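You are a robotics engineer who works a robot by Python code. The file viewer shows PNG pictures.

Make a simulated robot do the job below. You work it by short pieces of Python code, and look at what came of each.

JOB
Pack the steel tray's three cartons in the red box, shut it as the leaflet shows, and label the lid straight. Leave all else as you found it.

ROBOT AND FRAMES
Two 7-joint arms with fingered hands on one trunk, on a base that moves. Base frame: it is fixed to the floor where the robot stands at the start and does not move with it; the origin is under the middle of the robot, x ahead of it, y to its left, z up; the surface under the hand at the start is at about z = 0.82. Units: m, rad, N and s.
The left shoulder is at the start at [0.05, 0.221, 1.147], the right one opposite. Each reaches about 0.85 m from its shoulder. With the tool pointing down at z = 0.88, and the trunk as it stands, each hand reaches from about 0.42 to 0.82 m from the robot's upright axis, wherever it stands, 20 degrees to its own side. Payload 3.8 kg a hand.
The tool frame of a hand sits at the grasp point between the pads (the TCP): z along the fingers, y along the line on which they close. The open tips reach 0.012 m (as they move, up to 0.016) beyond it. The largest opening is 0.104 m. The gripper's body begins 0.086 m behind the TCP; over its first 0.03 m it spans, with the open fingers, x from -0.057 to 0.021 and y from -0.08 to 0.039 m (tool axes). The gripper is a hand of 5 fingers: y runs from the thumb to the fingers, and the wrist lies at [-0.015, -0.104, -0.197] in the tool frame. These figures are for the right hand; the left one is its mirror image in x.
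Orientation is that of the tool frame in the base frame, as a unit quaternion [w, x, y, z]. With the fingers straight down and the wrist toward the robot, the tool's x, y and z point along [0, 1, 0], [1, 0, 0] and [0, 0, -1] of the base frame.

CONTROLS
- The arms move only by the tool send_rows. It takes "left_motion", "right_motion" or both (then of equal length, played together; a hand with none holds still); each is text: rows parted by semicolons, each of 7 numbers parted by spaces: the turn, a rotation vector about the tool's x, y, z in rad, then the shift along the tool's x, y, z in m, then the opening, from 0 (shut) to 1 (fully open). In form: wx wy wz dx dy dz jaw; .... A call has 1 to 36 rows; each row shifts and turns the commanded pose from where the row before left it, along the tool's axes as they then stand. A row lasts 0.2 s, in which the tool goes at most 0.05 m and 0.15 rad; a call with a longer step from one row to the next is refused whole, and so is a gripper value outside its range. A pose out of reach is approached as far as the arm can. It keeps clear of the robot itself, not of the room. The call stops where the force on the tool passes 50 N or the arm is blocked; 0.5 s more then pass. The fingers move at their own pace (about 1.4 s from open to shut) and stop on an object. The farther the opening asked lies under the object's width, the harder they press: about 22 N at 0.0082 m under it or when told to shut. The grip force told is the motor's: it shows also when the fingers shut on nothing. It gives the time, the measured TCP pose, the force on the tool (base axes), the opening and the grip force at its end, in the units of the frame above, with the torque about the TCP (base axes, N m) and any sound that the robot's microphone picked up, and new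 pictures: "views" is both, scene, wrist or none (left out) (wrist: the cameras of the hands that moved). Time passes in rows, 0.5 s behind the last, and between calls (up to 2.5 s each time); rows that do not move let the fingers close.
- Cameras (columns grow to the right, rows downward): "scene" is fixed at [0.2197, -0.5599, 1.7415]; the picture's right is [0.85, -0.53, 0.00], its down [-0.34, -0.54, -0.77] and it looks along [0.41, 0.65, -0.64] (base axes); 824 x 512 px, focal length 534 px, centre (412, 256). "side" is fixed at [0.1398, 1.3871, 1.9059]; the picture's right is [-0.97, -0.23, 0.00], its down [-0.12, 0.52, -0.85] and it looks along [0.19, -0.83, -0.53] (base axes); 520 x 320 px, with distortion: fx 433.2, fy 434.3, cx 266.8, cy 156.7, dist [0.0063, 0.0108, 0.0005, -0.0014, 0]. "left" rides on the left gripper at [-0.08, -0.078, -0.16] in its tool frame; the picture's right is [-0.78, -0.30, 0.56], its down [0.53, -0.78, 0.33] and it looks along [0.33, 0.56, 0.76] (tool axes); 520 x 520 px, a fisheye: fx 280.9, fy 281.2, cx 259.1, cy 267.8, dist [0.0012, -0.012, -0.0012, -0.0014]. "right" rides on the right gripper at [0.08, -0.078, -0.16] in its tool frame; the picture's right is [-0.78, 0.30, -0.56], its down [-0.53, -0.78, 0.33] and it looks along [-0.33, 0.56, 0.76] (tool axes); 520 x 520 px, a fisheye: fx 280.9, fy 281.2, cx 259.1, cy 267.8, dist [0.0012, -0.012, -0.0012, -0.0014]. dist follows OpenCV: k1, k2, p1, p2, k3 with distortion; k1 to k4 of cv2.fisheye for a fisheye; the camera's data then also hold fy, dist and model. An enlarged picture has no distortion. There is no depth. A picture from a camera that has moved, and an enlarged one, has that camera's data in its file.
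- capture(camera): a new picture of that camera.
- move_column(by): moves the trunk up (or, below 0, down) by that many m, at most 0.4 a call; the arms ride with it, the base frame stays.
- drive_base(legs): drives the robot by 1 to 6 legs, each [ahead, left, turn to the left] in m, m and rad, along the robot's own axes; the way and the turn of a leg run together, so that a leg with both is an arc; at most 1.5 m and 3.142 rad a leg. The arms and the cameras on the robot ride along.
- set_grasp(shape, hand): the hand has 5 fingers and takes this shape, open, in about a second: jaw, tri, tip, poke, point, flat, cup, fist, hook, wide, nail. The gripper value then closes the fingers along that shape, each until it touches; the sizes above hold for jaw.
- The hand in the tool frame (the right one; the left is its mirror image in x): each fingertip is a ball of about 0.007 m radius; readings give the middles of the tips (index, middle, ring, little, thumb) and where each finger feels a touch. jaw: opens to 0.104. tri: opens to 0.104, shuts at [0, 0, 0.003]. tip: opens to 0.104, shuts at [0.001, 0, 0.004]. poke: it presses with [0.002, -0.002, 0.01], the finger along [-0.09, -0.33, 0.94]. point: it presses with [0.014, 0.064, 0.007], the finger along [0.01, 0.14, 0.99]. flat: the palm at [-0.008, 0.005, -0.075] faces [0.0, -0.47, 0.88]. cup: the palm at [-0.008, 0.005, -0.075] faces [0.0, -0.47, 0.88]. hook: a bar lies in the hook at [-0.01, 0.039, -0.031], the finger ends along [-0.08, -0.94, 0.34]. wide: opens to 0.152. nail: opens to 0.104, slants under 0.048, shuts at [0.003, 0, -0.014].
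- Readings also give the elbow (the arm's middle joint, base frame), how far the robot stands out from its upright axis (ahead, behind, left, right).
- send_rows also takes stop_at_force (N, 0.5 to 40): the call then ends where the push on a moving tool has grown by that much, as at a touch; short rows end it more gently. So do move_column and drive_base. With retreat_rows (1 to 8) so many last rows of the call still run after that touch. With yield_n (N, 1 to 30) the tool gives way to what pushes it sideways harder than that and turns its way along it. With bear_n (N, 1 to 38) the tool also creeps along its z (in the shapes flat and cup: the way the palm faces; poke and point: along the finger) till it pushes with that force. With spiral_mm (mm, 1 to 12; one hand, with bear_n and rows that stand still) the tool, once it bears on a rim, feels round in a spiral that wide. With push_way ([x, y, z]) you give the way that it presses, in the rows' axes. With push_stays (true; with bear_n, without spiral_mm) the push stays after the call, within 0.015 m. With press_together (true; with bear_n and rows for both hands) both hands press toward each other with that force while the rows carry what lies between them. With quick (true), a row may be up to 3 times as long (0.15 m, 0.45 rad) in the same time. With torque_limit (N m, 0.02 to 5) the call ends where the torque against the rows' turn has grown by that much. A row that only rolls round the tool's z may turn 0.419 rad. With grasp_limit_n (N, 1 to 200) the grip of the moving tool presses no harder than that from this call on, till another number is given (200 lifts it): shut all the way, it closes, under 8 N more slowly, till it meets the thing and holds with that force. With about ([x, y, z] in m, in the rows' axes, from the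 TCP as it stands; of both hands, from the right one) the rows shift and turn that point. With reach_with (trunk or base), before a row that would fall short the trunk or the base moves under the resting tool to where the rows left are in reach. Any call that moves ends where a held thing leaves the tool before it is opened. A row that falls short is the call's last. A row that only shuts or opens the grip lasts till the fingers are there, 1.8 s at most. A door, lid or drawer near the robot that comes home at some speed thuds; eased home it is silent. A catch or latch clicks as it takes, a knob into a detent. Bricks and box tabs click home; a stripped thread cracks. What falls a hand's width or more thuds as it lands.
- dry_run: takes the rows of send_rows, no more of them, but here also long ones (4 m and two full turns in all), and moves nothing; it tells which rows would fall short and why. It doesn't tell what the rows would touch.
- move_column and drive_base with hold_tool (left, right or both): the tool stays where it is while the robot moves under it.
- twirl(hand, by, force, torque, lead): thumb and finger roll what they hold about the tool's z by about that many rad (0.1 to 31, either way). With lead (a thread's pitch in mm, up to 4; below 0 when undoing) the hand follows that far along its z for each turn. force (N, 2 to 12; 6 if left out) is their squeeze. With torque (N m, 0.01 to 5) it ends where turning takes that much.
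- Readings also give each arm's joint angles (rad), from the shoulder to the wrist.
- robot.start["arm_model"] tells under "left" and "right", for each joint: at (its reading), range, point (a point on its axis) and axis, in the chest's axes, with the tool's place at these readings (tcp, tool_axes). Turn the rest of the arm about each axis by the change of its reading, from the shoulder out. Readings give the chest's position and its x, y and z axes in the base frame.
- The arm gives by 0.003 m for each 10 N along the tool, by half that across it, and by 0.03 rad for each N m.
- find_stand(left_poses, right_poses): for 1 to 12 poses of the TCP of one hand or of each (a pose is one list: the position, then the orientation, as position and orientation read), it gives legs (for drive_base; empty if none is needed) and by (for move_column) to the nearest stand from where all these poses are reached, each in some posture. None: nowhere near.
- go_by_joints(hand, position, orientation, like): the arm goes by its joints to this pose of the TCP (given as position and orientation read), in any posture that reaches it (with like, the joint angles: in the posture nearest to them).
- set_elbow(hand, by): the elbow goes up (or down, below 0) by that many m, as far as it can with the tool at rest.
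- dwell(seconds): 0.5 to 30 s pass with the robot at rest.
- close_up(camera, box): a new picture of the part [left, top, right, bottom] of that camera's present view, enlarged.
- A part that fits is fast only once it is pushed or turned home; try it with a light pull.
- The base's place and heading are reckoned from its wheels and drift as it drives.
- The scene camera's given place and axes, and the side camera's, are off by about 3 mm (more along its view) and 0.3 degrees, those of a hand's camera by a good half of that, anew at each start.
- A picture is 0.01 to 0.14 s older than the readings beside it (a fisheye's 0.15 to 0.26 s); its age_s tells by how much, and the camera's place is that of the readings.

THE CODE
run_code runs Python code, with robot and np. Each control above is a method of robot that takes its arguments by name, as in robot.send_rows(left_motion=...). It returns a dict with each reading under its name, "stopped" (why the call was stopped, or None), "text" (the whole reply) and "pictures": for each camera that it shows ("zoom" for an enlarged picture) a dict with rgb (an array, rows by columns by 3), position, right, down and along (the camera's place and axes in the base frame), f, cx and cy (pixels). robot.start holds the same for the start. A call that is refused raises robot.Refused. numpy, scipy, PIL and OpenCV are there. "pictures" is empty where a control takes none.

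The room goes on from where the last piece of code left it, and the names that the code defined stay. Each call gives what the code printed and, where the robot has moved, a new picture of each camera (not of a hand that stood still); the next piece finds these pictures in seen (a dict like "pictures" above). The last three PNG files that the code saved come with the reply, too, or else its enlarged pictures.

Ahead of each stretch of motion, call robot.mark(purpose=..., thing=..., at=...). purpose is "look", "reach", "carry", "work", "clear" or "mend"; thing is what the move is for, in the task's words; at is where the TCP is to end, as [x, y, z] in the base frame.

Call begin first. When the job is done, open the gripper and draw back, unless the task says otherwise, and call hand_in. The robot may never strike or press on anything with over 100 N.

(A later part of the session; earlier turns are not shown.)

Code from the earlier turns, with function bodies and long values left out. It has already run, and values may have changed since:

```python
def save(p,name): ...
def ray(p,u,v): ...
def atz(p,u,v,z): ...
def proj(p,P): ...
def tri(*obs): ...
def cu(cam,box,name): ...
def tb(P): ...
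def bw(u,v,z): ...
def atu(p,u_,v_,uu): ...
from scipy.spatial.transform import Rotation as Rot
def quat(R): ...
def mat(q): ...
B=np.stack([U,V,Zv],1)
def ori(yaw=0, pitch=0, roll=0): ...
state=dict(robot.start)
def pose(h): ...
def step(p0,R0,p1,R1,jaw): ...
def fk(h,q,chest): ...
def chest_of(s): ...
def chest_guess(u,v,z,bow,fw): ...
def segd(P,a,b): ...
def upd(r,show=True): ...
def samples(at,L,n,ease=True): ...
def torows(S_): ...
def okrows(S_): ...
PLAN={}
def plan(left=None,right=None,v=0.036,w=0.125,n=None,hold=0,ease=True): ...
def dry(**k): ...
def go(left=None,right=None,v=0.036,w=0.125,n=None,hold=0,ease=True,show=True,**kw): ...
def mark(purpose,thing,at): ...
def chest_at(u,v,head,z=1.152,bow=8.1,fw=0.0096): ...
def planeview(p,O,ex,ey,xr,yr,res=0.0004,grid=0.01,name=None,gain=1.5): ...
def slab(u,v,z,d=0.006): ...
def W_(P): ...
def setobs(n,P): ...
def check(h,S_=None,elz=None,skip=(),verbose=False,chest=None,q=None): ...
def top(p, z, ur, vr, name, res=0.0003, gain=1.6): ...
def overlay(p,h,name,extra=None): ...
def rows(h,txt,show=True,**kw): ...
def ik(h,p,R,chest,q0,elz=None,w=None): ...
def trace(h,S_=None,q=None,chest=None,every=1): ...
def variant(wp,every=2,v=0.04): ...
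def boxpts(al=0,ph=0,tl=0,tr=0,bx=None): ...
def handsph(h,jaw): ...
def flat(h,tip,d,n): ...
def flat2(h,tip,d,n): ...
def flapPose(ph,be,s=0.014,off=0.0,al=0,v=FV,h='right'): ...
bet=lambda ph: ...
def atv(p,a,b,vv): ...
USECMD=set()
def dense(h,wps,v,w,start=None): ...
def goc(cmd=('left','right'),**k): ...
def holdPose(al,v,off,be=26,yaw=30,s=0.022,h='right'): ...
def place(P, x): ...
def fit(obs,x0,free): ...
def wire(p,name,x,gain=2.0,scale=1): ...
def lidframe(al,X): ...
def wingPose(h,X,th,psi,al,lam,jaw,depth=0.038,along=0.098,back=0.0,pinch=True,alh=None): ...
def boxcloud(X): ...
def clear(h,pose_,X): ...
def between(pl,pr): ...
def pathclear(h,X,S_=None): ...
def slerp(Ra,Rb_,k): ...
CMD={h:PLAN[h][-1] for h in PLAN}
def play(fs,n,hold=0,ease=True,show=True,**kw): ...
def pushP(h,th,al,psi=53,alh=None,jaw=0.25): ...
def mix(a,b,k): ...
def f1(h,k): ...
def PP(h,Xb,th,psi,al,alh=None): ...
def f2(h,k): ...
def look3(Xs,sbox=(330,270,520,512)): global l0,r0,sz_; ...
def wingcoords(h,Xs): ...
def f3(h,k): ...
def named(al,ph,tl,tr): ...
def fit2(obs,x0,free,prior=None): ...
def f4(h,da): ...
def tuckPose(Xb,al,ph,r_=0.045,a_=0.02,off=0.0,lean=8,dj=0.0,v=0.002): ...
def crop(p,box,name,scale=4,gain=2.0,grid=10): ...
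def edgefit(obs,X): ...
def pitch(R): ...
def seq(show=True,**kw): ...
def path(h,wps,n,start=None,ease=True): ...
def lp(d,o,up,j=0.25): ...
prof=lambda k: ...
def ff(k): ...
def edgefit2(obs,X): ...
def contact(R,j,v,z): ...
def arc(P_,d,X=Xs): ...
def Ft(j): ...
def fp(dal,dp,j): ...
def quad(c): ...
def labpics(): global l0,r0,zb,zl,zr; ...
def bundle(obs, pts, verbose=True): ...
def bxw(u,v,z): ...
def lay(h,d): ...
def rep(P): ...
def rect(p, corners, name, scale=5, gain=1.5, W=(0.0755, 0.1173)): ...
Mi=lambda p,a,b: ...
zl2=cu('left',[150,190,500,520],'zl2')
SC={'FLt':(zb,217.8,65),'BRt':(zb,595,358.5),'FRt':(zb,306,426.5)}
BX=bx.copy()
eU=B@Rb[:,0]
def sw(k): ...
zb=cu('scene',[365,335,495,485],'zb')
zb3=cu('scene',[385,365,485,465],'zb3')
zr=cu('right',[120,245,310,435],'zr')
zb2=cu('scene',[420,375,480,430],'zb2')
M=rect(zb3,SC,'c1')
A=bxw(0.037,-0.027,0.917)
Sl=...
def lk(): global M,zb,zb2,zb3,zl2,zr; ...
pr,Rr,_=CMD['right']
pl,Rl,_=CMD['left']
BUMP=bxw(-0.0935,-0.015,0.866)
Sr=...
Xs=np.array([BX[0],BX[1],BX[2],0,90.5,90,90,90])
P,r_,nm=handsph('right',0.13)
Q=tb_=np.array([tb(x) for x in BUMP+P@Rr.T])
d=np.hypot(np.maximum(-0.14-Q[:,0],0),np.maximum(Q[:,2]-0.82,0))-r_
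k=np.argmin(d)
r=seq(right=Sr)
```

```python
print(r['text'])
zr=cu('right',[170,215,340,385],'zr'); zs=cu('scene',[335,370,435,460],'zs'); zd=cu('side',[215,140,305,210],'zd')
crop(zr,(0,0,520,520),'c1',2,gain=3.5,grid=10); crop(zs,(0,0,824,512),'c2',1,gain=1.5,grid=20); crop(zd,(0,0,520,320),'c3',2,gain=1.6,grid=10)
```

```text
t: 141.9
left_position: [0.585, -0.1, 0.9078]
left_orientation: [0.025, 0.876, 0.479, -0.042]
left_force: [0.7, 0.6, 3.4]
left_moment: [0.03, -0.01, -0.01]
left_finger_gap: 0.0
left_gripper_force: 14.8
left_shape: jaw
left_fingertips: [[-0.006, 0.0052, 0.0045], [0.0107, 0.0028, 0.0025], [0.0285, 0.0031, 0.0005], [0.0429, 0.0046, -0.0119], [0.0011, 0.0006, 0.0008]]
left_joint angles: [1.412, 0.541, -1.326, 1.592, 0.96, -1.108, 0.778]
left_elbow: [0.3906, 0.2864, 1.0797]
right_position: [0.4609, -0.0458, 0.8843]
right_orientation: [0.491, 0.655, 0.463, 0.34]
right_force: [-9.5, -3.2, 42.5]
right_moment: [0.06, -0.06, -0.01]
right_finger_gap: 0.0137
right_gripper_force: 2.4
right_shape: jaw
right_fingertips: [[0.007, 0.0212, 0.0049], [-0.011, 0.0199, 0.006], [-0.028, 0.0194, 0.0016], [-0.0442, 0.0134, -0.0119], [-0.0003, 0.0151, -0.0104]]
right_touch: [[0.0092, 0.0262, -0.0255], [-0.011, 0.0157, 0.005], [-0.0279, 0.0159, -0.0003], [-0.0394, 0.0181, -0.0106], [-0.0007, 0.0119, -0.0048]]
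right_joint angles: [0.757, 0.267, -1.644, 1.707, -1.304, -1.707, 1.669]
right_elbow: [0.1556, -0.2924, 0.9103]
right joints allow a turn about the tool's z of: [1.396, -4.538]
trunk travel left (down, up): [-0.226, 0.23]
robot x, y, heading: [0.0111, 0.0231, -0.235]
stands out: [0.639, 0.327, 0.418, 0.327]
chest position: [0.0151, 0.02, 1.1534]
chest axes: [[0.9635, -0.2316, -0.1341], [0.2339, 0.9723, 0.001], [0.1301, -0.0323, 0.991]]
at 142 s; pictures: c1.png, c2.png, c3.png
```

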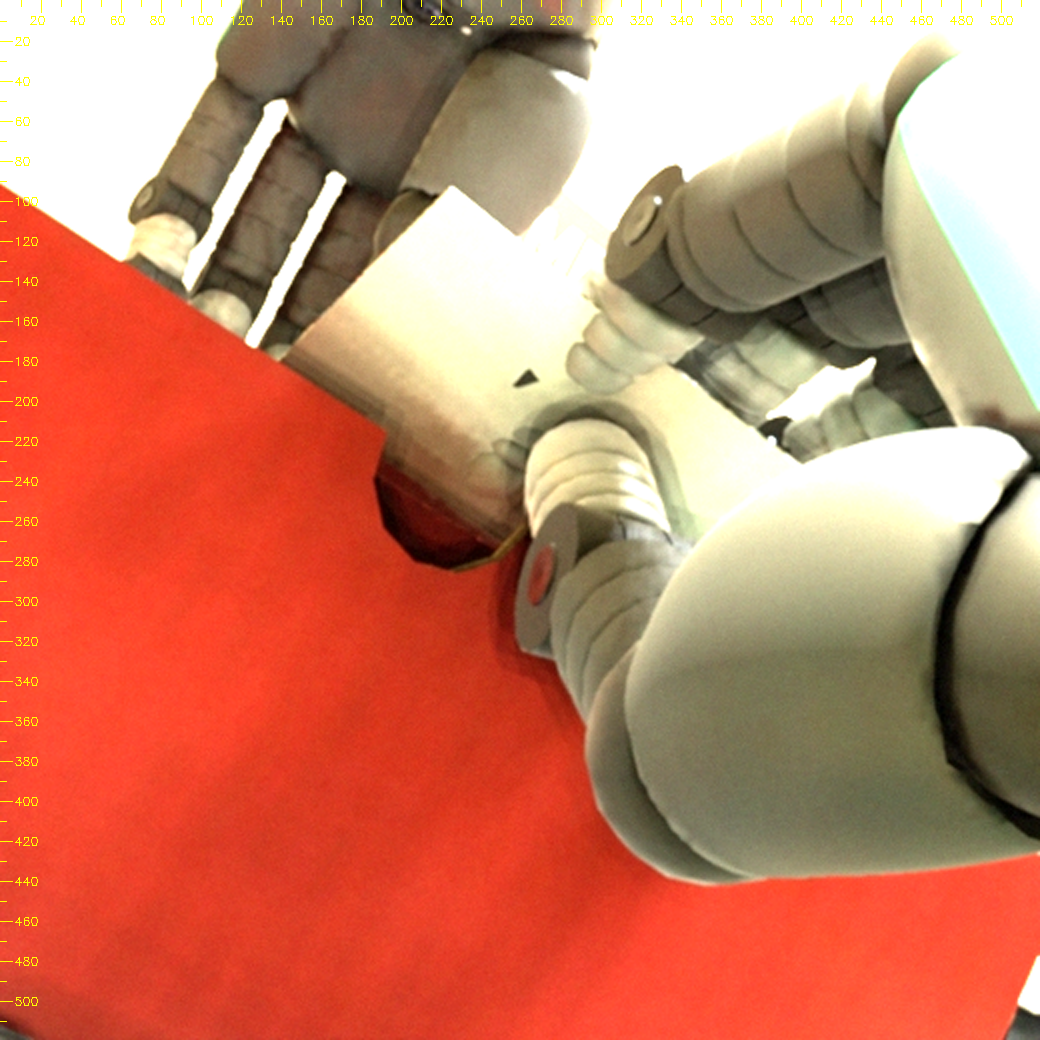

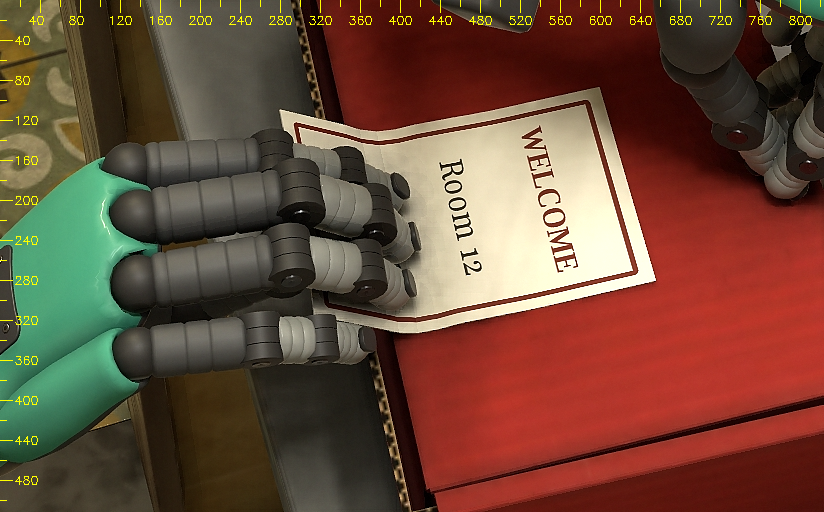

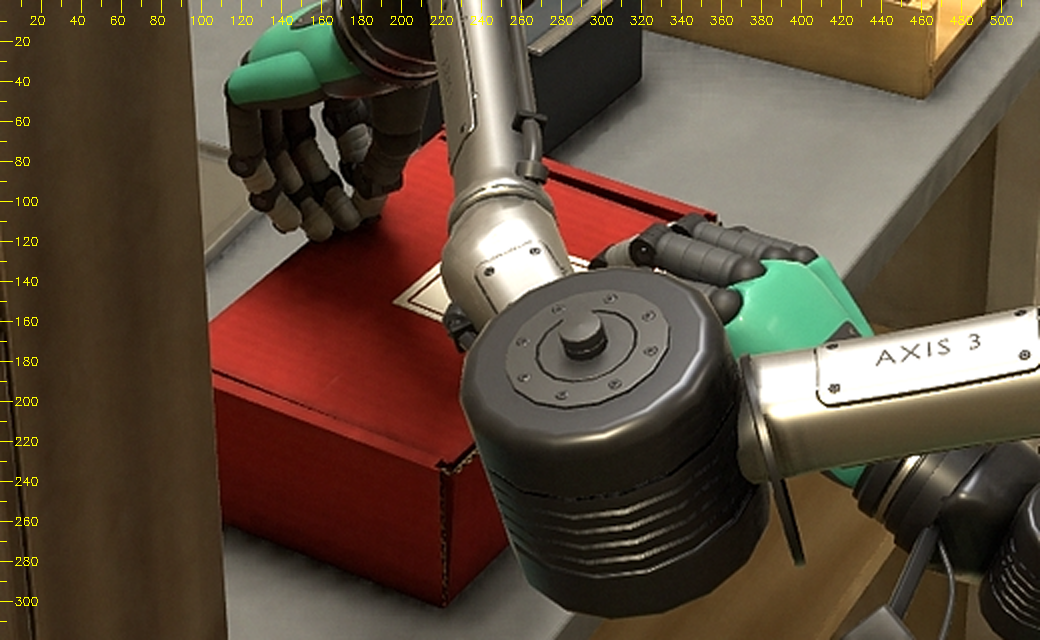

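```python
pr,Rr,_=CMD['right']
base=bw(-0.102,-0.001,0.866)
Sr=[(np.array([base[0],base[1],z]),Rr,0.13) for z in (0.878,0.892,0.905,0.914,0.918)]
mark('mend','the label',Sr[-1][0])
r=seq(right=Sr)
print(r['right_fingertips'])
zr=cu('right',[170,215,340,385],'zr'); zs=cu('scene',[340,335,490,485],'zs'); zl2=cu('left',[150,190,520,520],'zl2')
crop(zr,(0,0,520,520),'c1',2,gain=2.5,grid=10); crop(zs,(180,0,640,512),'c2',2,gain=1.5,grid=10); crop(zl2,(0,40,420,440),'c3',2,gain=1.6,grid=10)
```

```text
t 143.4 stopped: None
  left box [ 0.033  -0.0263  0.9072] F [0.5, -1.3, 3.3] gap 0.0 grip 15.0 elbow [-0.249  0.306  1.08 ] q [1.417, 0.541, -1.323, 1.597, 0.963, -1.114, 0.78]
  right box [-0.1015 -0.0014  0.9181] F [-0.4, 1.7, 1.2] gap 0.0142 grip 0.0 elbow [-0.335 -0.319  0.919] q [0.801, 0.295, -1.618, 1.843, -1.251, -1.702, 1.543]
  right_touch [None, None, None, None, [0.0021, -0.0081, 0.007]]
right err [ 0.0005 -0.0004  0.0001] F box [-0.8  1.6  1.2]
[[0.0064, 0.0123, 0.0039], [-0.0106, 0.0131, 0.0041], [-0.027, 0.0149, -0.0003], [-0.042, 0.0154, -0.0117], [0.0018, -0.0137, 0.0021]]
at 143 s; pictures: scene, right, left, side, c1.png, c2.png, c3.png
```

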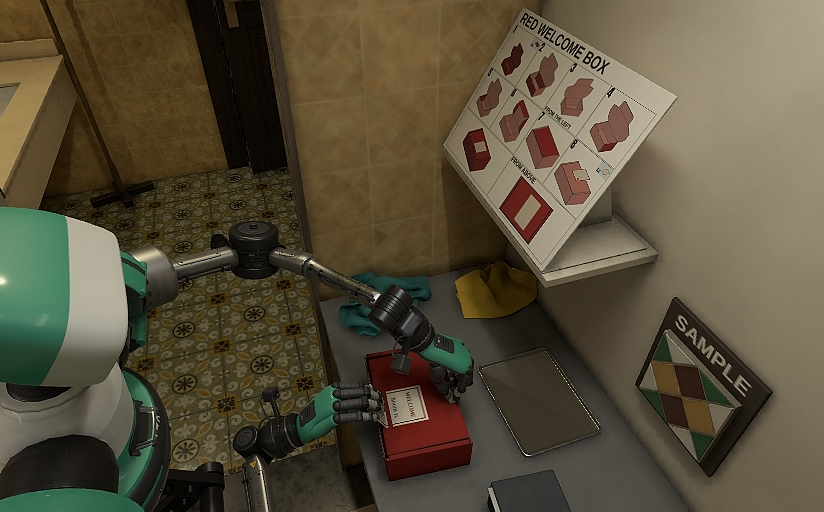

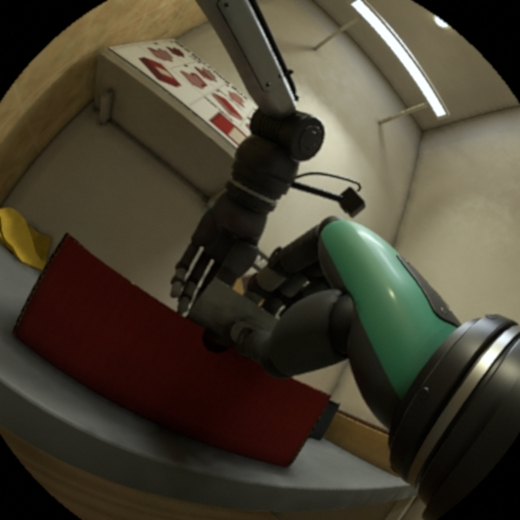

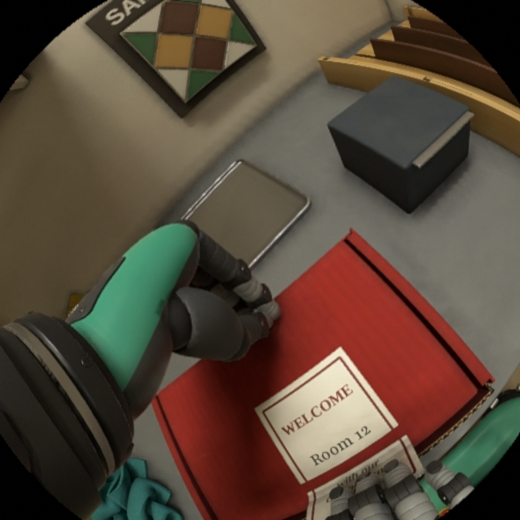

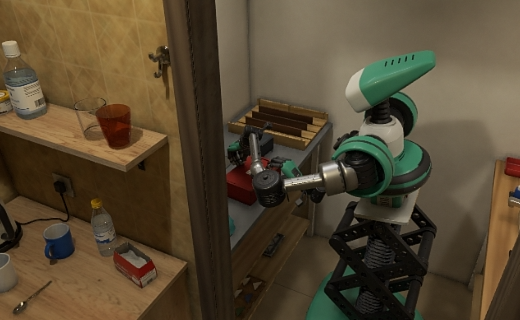

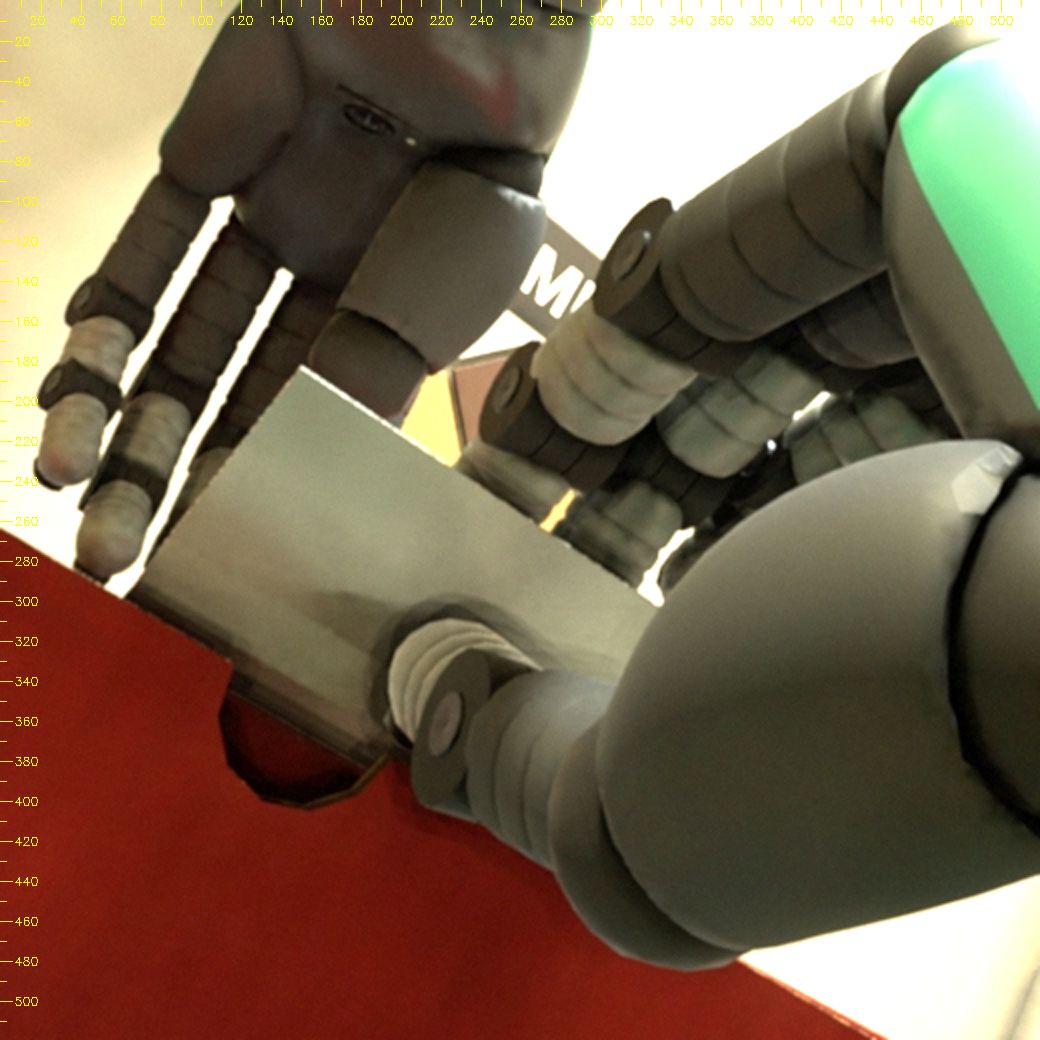

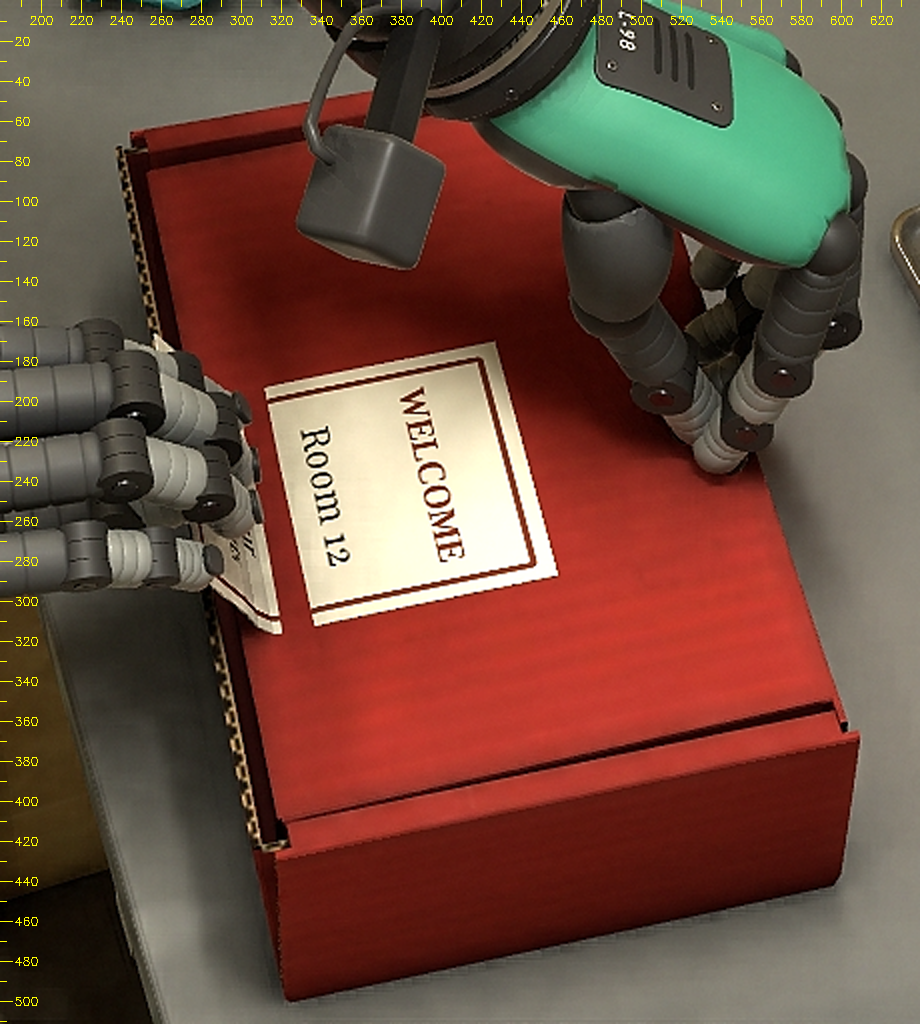

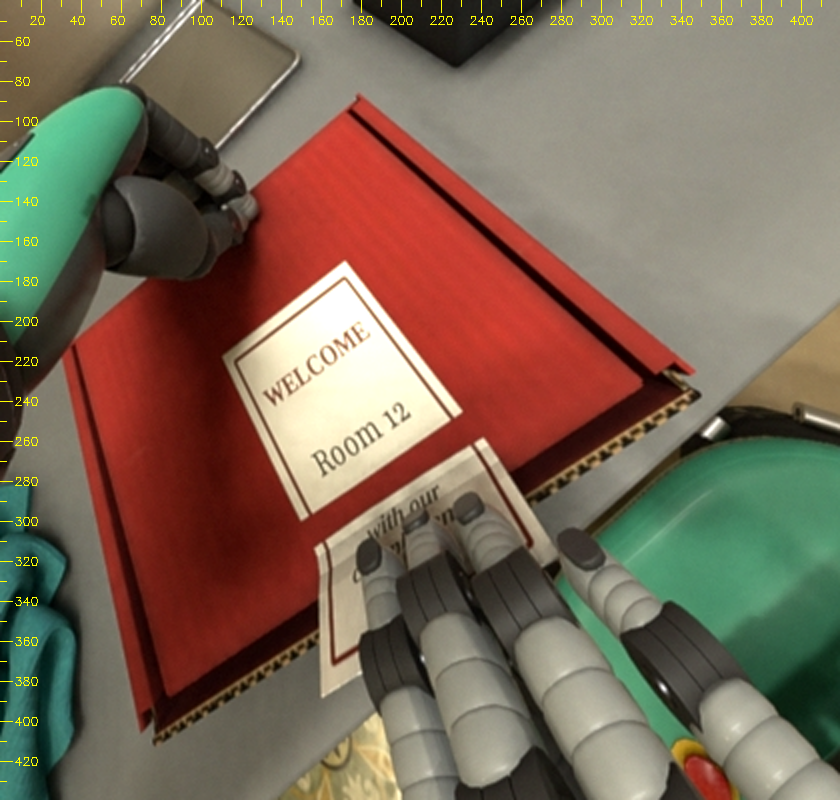

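```python
obs=[('s',zs,'FLt',245,65.5),('s',zs,'BRt',609.5,366),('s',zs,'FRt',317.5,429),('s',zs,'FRb',322.5,500),
 ('s',zs,'lFL',426.5,170.5),('s',zs,'lFR',458.5,286.5),('s',zs,'lNL',256,167),('s',zs,'lKR',321,316),('s',zs,'lWR',307,424),('s',zs,'lWL',237.5,73),('s',zs,'lLidR',321,409.5),('s',zs,'lLidL',254,85.5),
 ('l',zl2,'BRt',178.5,86.5),('l',zl2,'FLt',70,406),('l',zl2,'FRt',347,225),('l',zl2,'lFL',110.5,217),('l',zl2,'lFR',172.5,169.5),('l',zl2,'lNL',160,388),('l',zl2,'lKR',241.5,258),('l',zl2,'lWR',350,237),('l',zl2,'lWL',77.5,412),('l',zl2,'lLidR',320.5,231),('l',zl2,'lLidL',84,388),
 ('r',zr,'lNL',150.5,183)]
bx,P=bundle(obs,{'lNL':(-0.09,0.02,0.915),'lFL':(0.01,0.02,0.893),'lFR':(0.01,-0.057,0.893),'lKR':(-0.06,-0.057,0.893),'lWR':(-0.085,-0.11,0.892),'lWL':(-0.085,0.11,0.892),'lLidR':(-0.07,-0.1,0.89),'lLidL':(-0.07,0.1,0.89)}); rep(P)
BX=bx.copy(); Rb=Rot.from_euler('z',BX[2],degrees=True).as_matrix(); eU=B@Rb[:,0]; eV=B@Rb[:,1]
def wb(Pw): return (Rb.T@(tb(Pw)-[BX[0],BX[1],0])).round(4)
p,R=pose('right'); print('TCP',wb(p),'tips',[wb(p+R@t) for t in np.array(state['right_fingertips'])],'touch',wb(p+R@np.array(state['right_touch'][4])))
p,R=pose('left'); print('left',wb(p))
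r=robot.dwell(seconds=0.5) if False else None
```

```text
box [-0.0214  0.0072 -6.4228  0.0755  0.1173  0.8935]
{'l': (array([-0.0011, -0.0006,  0.0016]), array([ 0.05, -0.08,  0.25])), 'r': (array([ 0.0008,  0.0005, -0.0022]), array([0.08, 0.15, 0.07])), 's': (array([ 0.0007,  0.0003, -0.0004]), array([-0.14,  0.21, -0.25]))}
res mm [('sFLt', 0.2), ('sBRt', 0.4), ('sFRt', 0.5), ('sFRb', 0.3), ('slFL', 0.4), ('slFR', 0.0), ('slNL', 0.5), ('slKR', 0.1), ('slWR', 0.0), ('slWL', 0.3), ('slLidR', 0.3), ('slLidL', 0.1), ('lBRt', 0.3), ('lFLt', 0.1), ('lFRt', 0.2), ('llFL', 0.4), ('llFR', 0.0), ('llNL', 0.6), ('llKR', 0.1), ('llWR', 0.0), ('llWL', 0.3), ('llLidR', 0.3), ('llLidL', 0.1), ('rlNL', 0.2)]
lNL [-0.082   0.0223  0.9233]
lFL [0.0123 0.0192 0.8958]
lFR [ 0.0117 -0.056   0.8948]
lKR [-0.0621 -0.0547  0.8908]
lWR [-0.0803 -0.1134  0.8924]
lWL [-0.0804  0.1137  0.8917]
lLidR [-0.0721 -0.1052  0.8889]
lLidL [-0.0723  0.1032  0.891 ]
far centre [ 0.012  -0.0184  0.8953] far yaw -0.52 side yaw -1.87 0.0752 0.0983
TCP [-0.0786 -0.0175  0.9181] tips [array([-0.071 , -0.0108,  0.9284]), array([-0.0706, -0.0278,  0.9296]), array([-0.0744, -0.0441,  0.9332]), array([-0.0852, -0.0589,  0.9377]), array([-0.0808, -0.0161,  0.9044])] touch [-0.0744 -0.0157  0.9082]
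left [ 0.0578 -0.0272  0.9072]
at 143 s; pictures: none, as the robot has not moved
```

```python
pl,Rl,_=CMD['left']
HOLD=bxw(0.002,0.056,0.9025)
wl=[(pl+[0,0,0.013]+0.004*eV,Rl,0.0),(bxw(0.012,0.045,0.922),Rl,0.0),(HOLD+[0,0,0.009],Rl,0.0),(HOLD,Rl,0.0)]
pr,Rr,_=CMD['right']
for P_ in ((pr,Rr,0.13),(bxw(-0.06,-0.017,0.945),Rr,0),(bxw(-0.045,-0.017,0.965),Rr,0),(bxw(-0.03,-0.017,0.965),Rr,0)): print(between((HOLD,Rl,0),P_))
USECMD.add('left'); m=plan(left=wl,v=0.022); USECMD.clear(); print(len(PLAN['left']),min(between(a,CMD['right']) for a in PLAN['left'])); check('left',skip=('lid','walls'))
mark('mend','the lid of the red box',HOLD)
r=goc(left=wl,v=0.022)
print(B.T@np.array(r['left_force']),B.T@np.array(r['right_force']),r['right_fingertips'])
def lk2():
    global zr,zs,zl2
    zr=cu('right',[130,215,340,425],'zr'); zs=cu('scene',[340,335,490,485],'zs'); zl2=cu('left',[150,150,520,520],'zl2')
    crop(zr,(0,0,520,520),'c1',2,gain=2.5,grid=10); crop(zs,(180,0,640,512),'c2',2,gain=1.5,grid=10); crop(zl2,(0,0,520,520),'c3',2,gain=1.6,grid=10)
lk2()
```

```text
(0.067, 'thumb', 'finger')
(0.051, 'cam', 'finger')
(0.032, 'cam', 'palm')
(0.032, 'cam', 'palm')
8 (0.067, 'thumb', 'finger')
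left {} ikerr 0.0 elbow end [-0.308  0.386  1.08 ] min z 1.076 q [ 1.35  0.88 -1.29  1.88  1.02 -1.07  0.73]
t 145.3 stopped: None
  left box [-0.0101  0.0616  0.9055] F [0.6, 0.6, 6.4] gap 0.0 grip 14.5 elbow [-0.306  0.384  1.083] q [1.353, 0.867, -1.288, 1.88, 1.012, -1.077, 0.747]
  right box [-0.1013 -0.0025  0.916 ] F [0.1, 0.5, 2.3] gap 0.0135 grip 0.0 elbow [-0.335 -0.319  0.919] q [0.799, 0.297, -1.618, 1.841, -1.251, -1.702, 1.545]
  right_touch [None, None, None, None, [0.0021, -0.0211, 0.0062]]
[0.4471 0.7212 6.4   ] [-0.0168  0.5096  2.3   ] [[0.0067, 0.0133, 0.0043], [-0.0106, 0.0131, 0.0041], [-0.0267, 0.0139, -0.0006], [-0.0422, 0.0165, -0.011], [-0.0017, -0.0146, 0.0032]]
at 145 s; pictures: scene, left, side, c1.png, c2.png, c3.png
```

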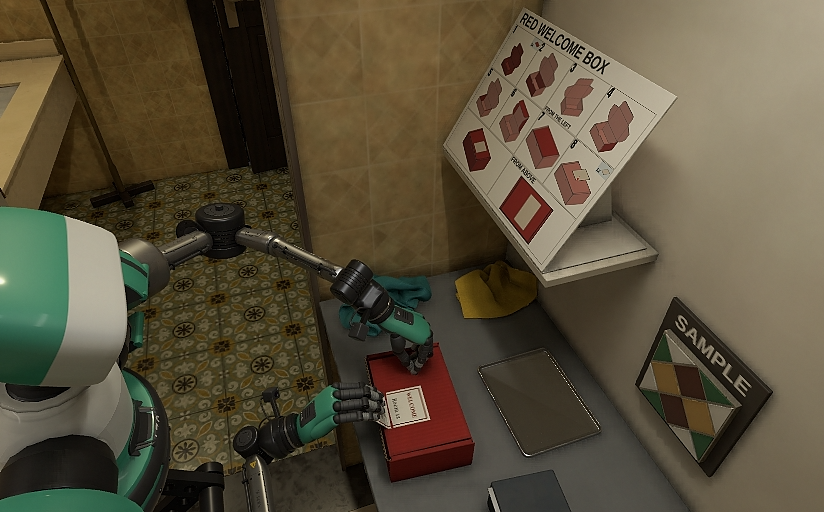

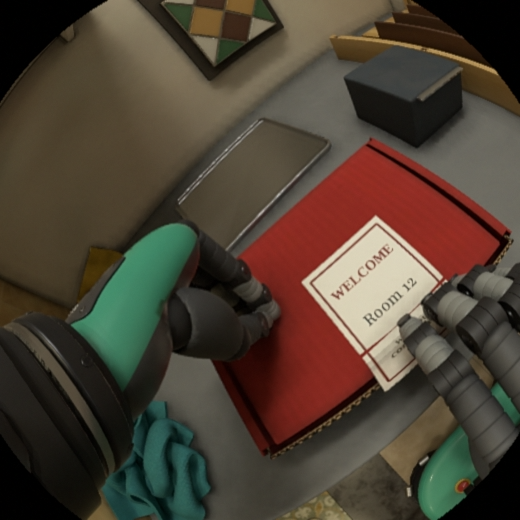

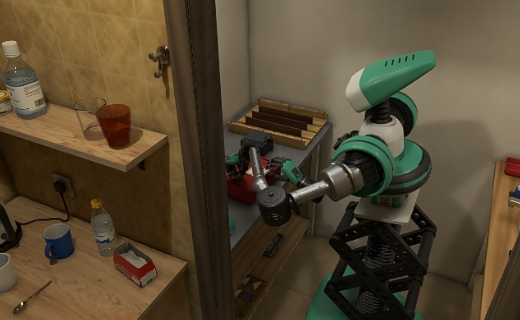

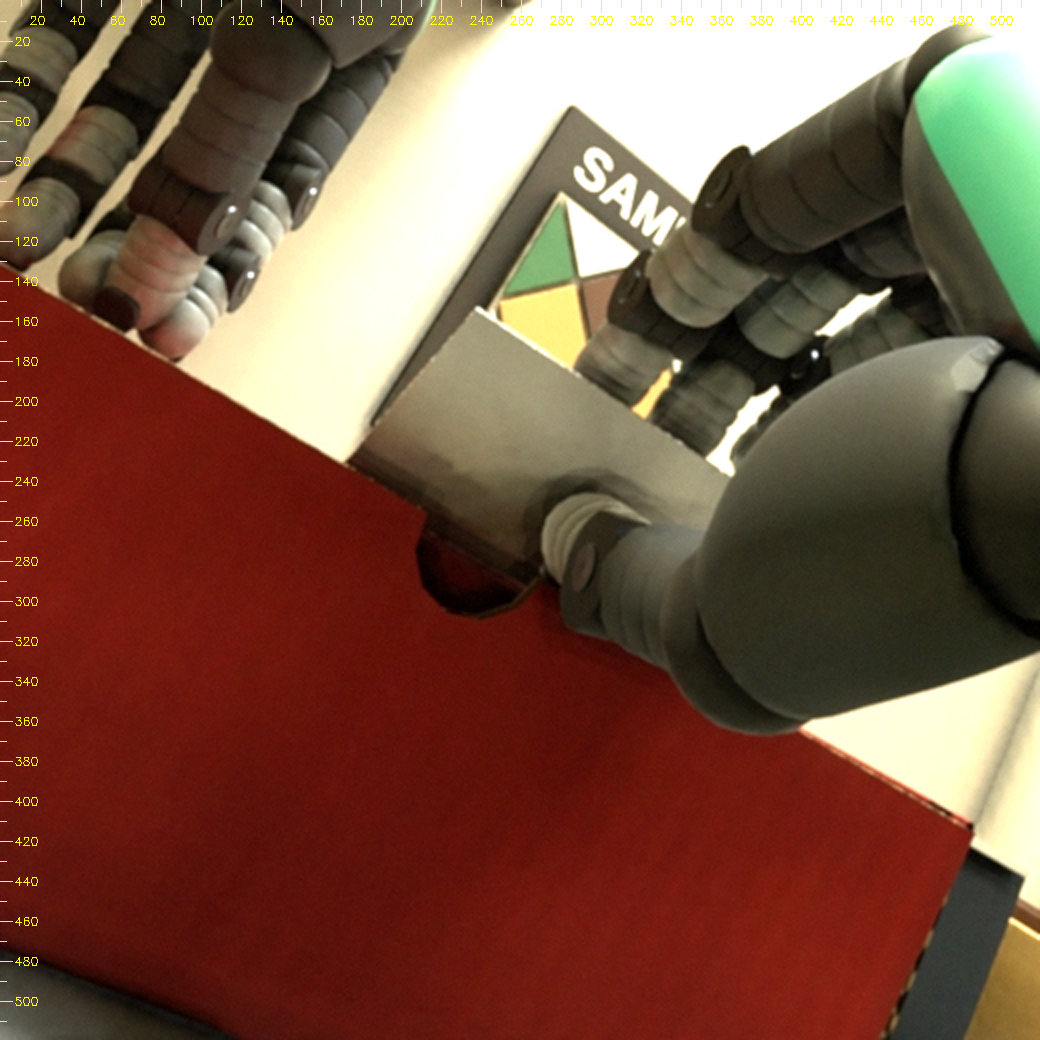

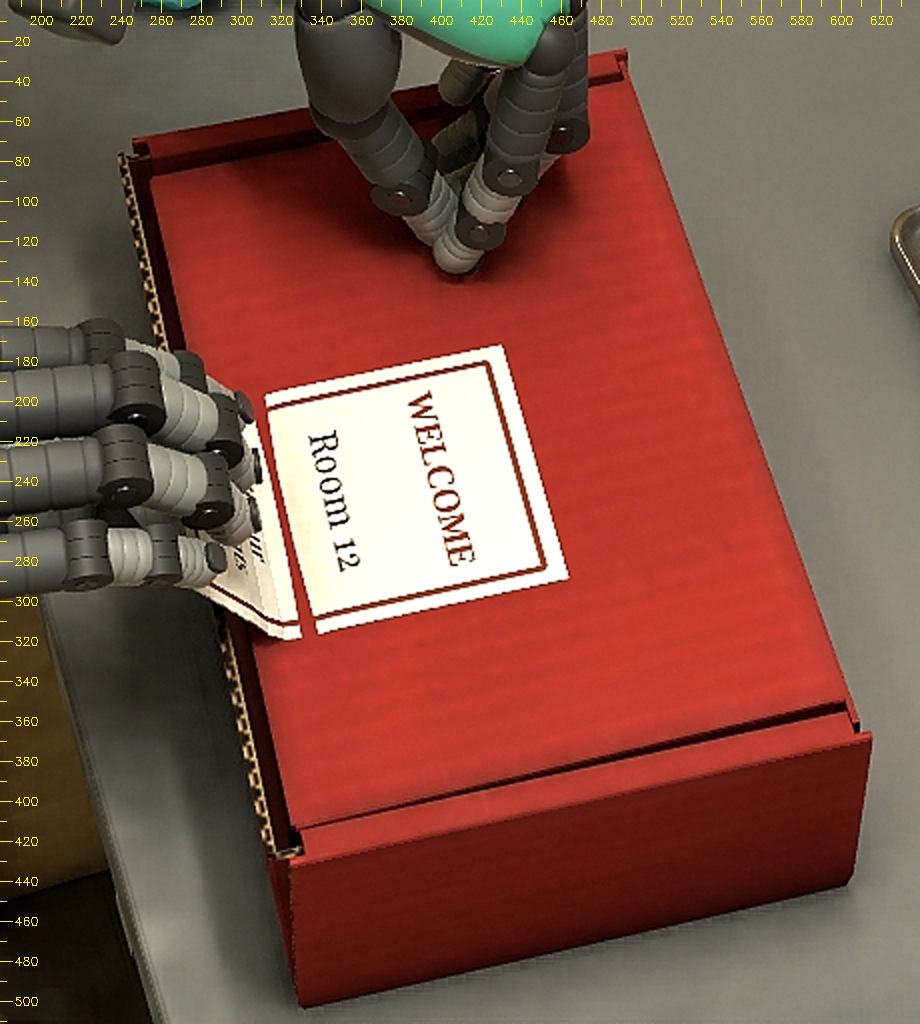

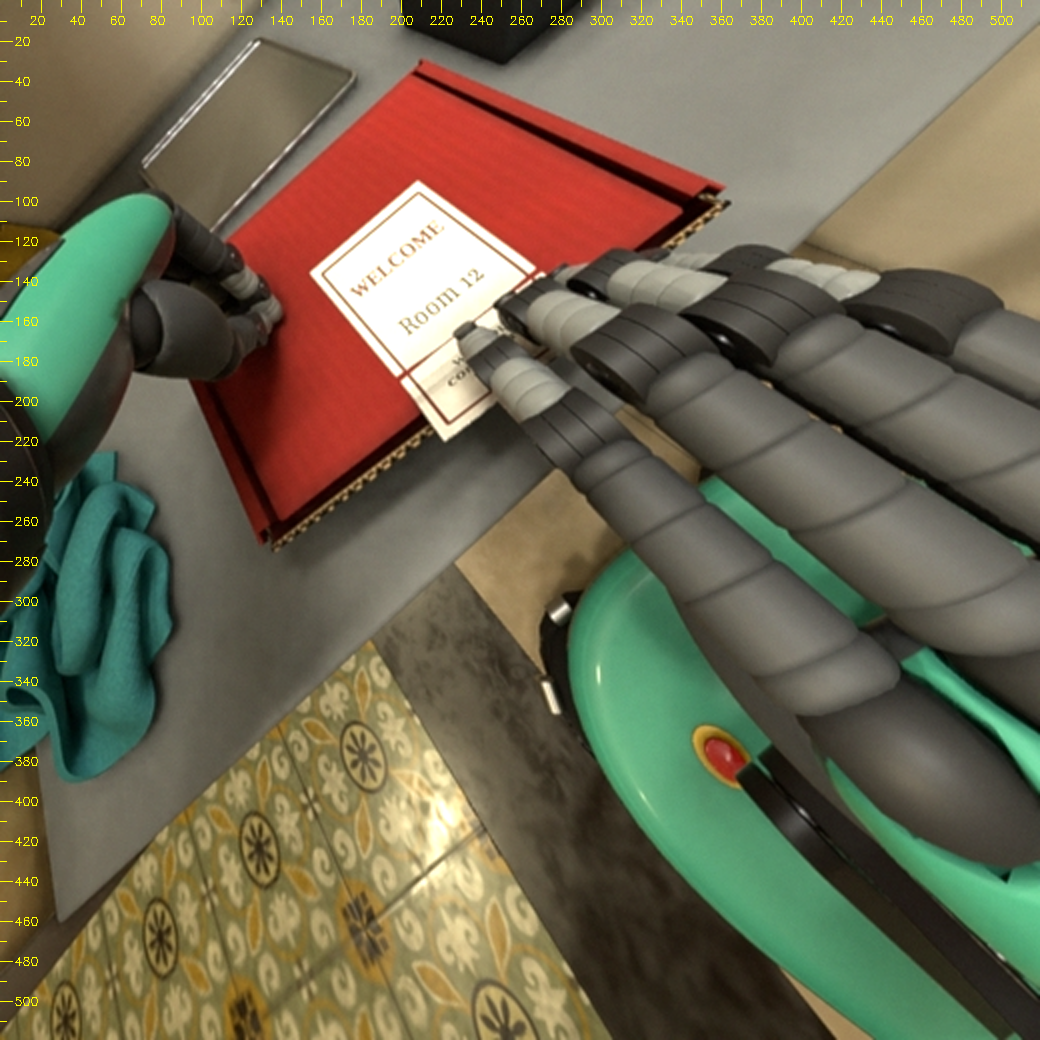

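```python
pr,Rr,_=CMD['right']
Sr=[(pr+0.001*eU,Rr,0.08),(pr+0.002*eU-[0,0,0.002],Rr,0.035),(pr+0.002*eU-[0,0,0.003],Rr,0.0),(pr+0.002*eU-[0,0,0.003],Rr,0.0)]
mark('mend','the label',Sr[-1][0])
r=seq(right=Sr,grasp_limit_n=12)
print(B.T@np.array(r['left_force']),r['right_fingertips'])
lk2()
```

```text
t 146.8 stopped: None
  left box [-0.0101  0.0616  0.9055] F [1.2, 0.2, 4.9] gap 0.0 grip 15.3 elbow [-0.306  0.384  1.083] q [1.354, 0.867, -1.288, 1.88, 1.012, -1.077, 0.747]
  right box [-0.101  -0.0038  0.9134] F [-3.2, 0.1, 1.6] gap 0.008 grip 11.4 elbow [-0.335 -0.319  0.919] q [0.796, 0.297, -1.618, 1.831, -1.251, -1.698, 1.557]
  right_touch [[0.0074, 0.0128, -0.0124], [-0.0109, 0.0042, -0.0001], None, None, [0.0009, 0.0008, 0.005]]
right err [-0.001  -0.0025 -0.0016] F box [-3.1 -0.6  1.6]
[1.1226 0.4687 4.9   ] [[0.0059, 0.0093, 0.0026], [-0.0114, 0.01, 0.0037], [-0.027, 0.0067, -0.0002], [-0.0429, 0.0094, -0.0128], [0.0008, -0.0048, -0.0001]]
at 147 s; pictures: scene, right, side, c1.png, c2.png, c3.png
```

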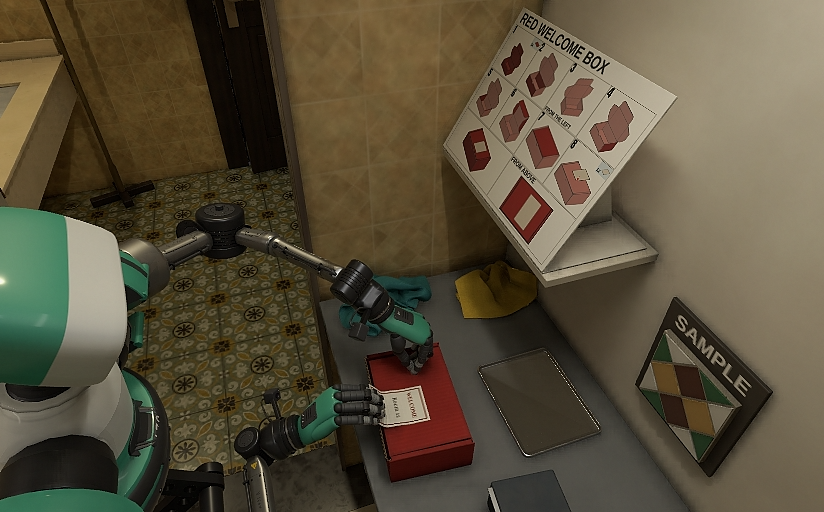

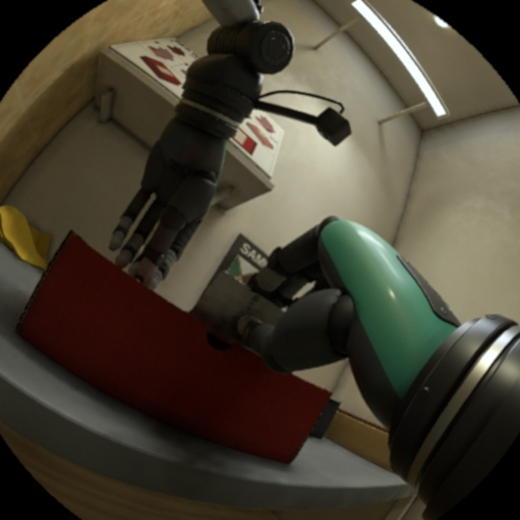

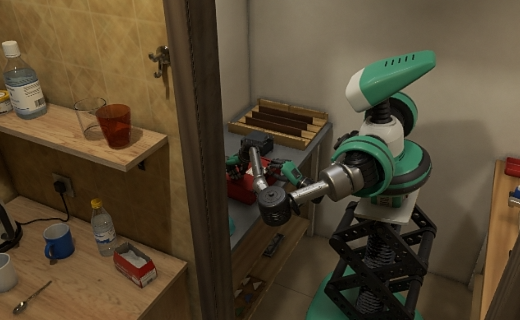

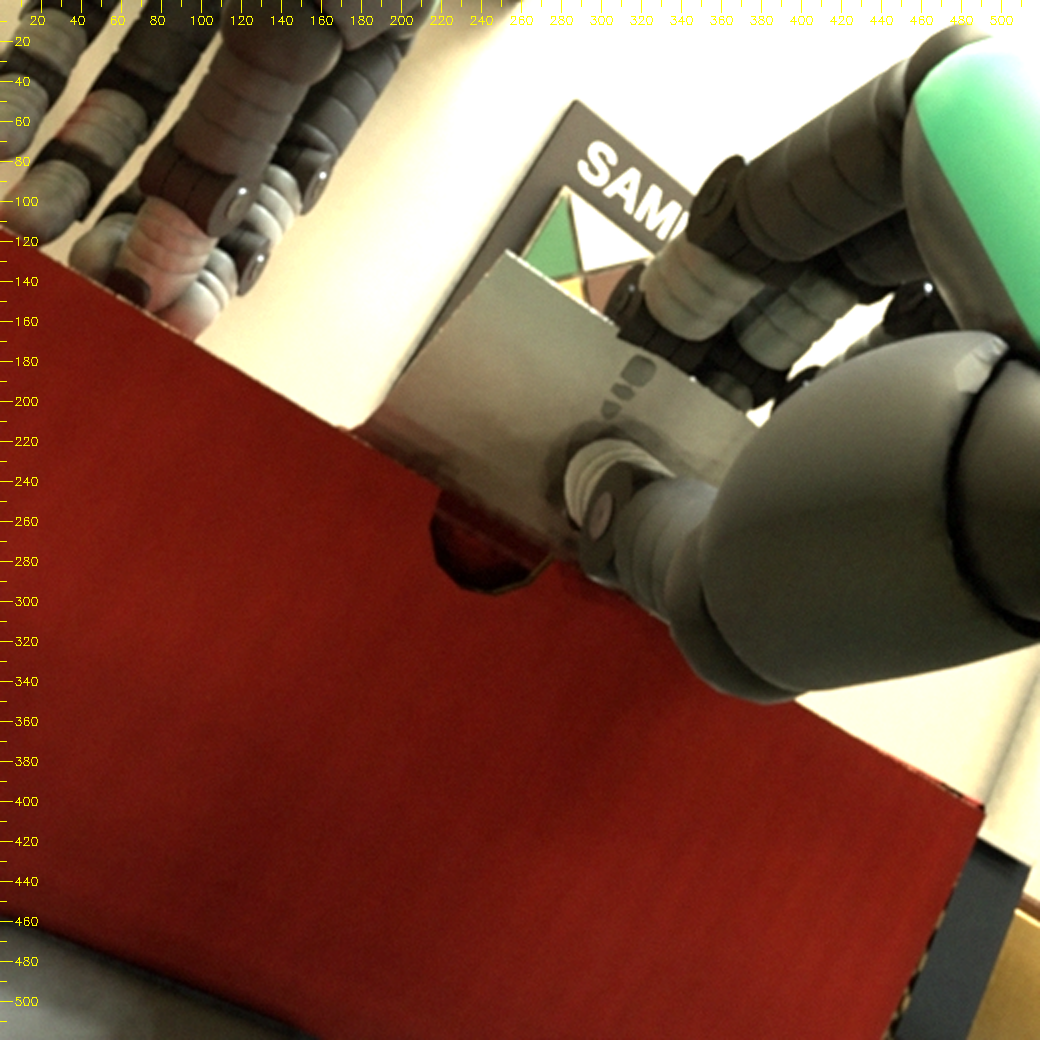

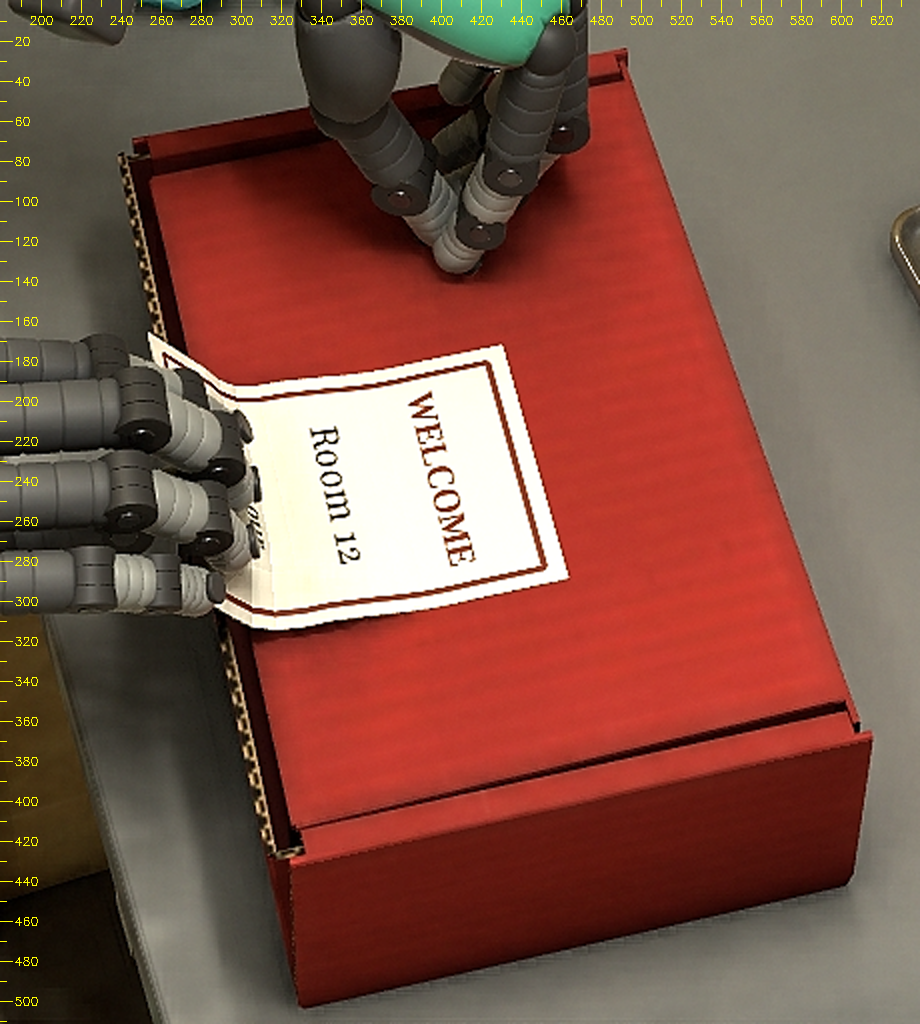

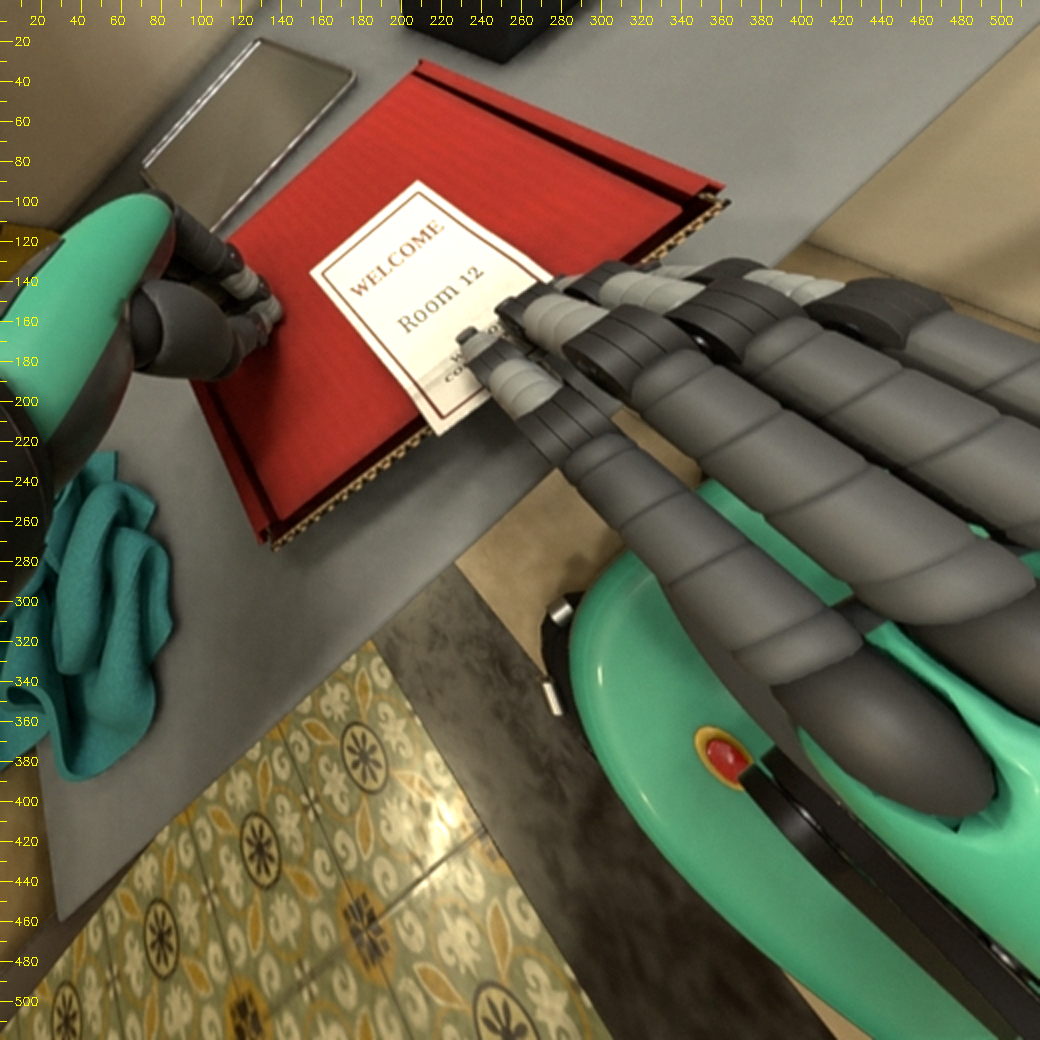

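```python
pr,Rr,_=CMD['right']
Sr=[(pr+du*eU+[0,0,dz],Rr,0.0) for du,dz in ((-0.001,0.005),(0.0,0.011),(0.002,0.017),(0.004,0.023),(0.007,0.029),(0.01,0.035))]
mark('mend','the label',Sr[-1][0])
r=seq(right=Sr,stop_at_force=10)
print(B.T@np.array(r['left_force']),r['right_fingertips'])
lk2()
```

```text
t 148.7 stopped: None
  left box [-0.0119  0.0617  0.9058] F [-0.9, -0.9, 4.8] gap 0.0 grip 14.8 elbow [-0.306  0.384  1.083] q [1.354, 0.867, -1.288, 1.881, 1.014, -1.079, 0.747]
  right box [-0.0906 -0.0046  0.9484] F [0.0, 0.4, 0.3] gap 0.0043 grip 12.5 elbow [-0.326 -0.322  0.925] q [0.829, 0.311, -1.566, 1.906, -1.213, -1.67, 1.48]
  right_touch [[0.0069, 0.0032, 0.003], [-0.0104, 0.0032, 0.0017], None, None, [0.0003, 0.0015, 0.0019]]
right err [-0.0006 -0.0023 -0.0016] F box [-0.1  0.4  0.3]
[-0.6707 -1.0817  4.8   ] [[0.0062, 0.0067, 0.003], [-0.0097, 0.0073, 0.0027], [-0.027, 0.0057, 0.0004], [-0.043, 0.0065, -0.0115], [-0.0001, -0.0033, 0.0011]]
at 149 s; pictures: scene, right, side, c1.png, c2.png, c3.png
```

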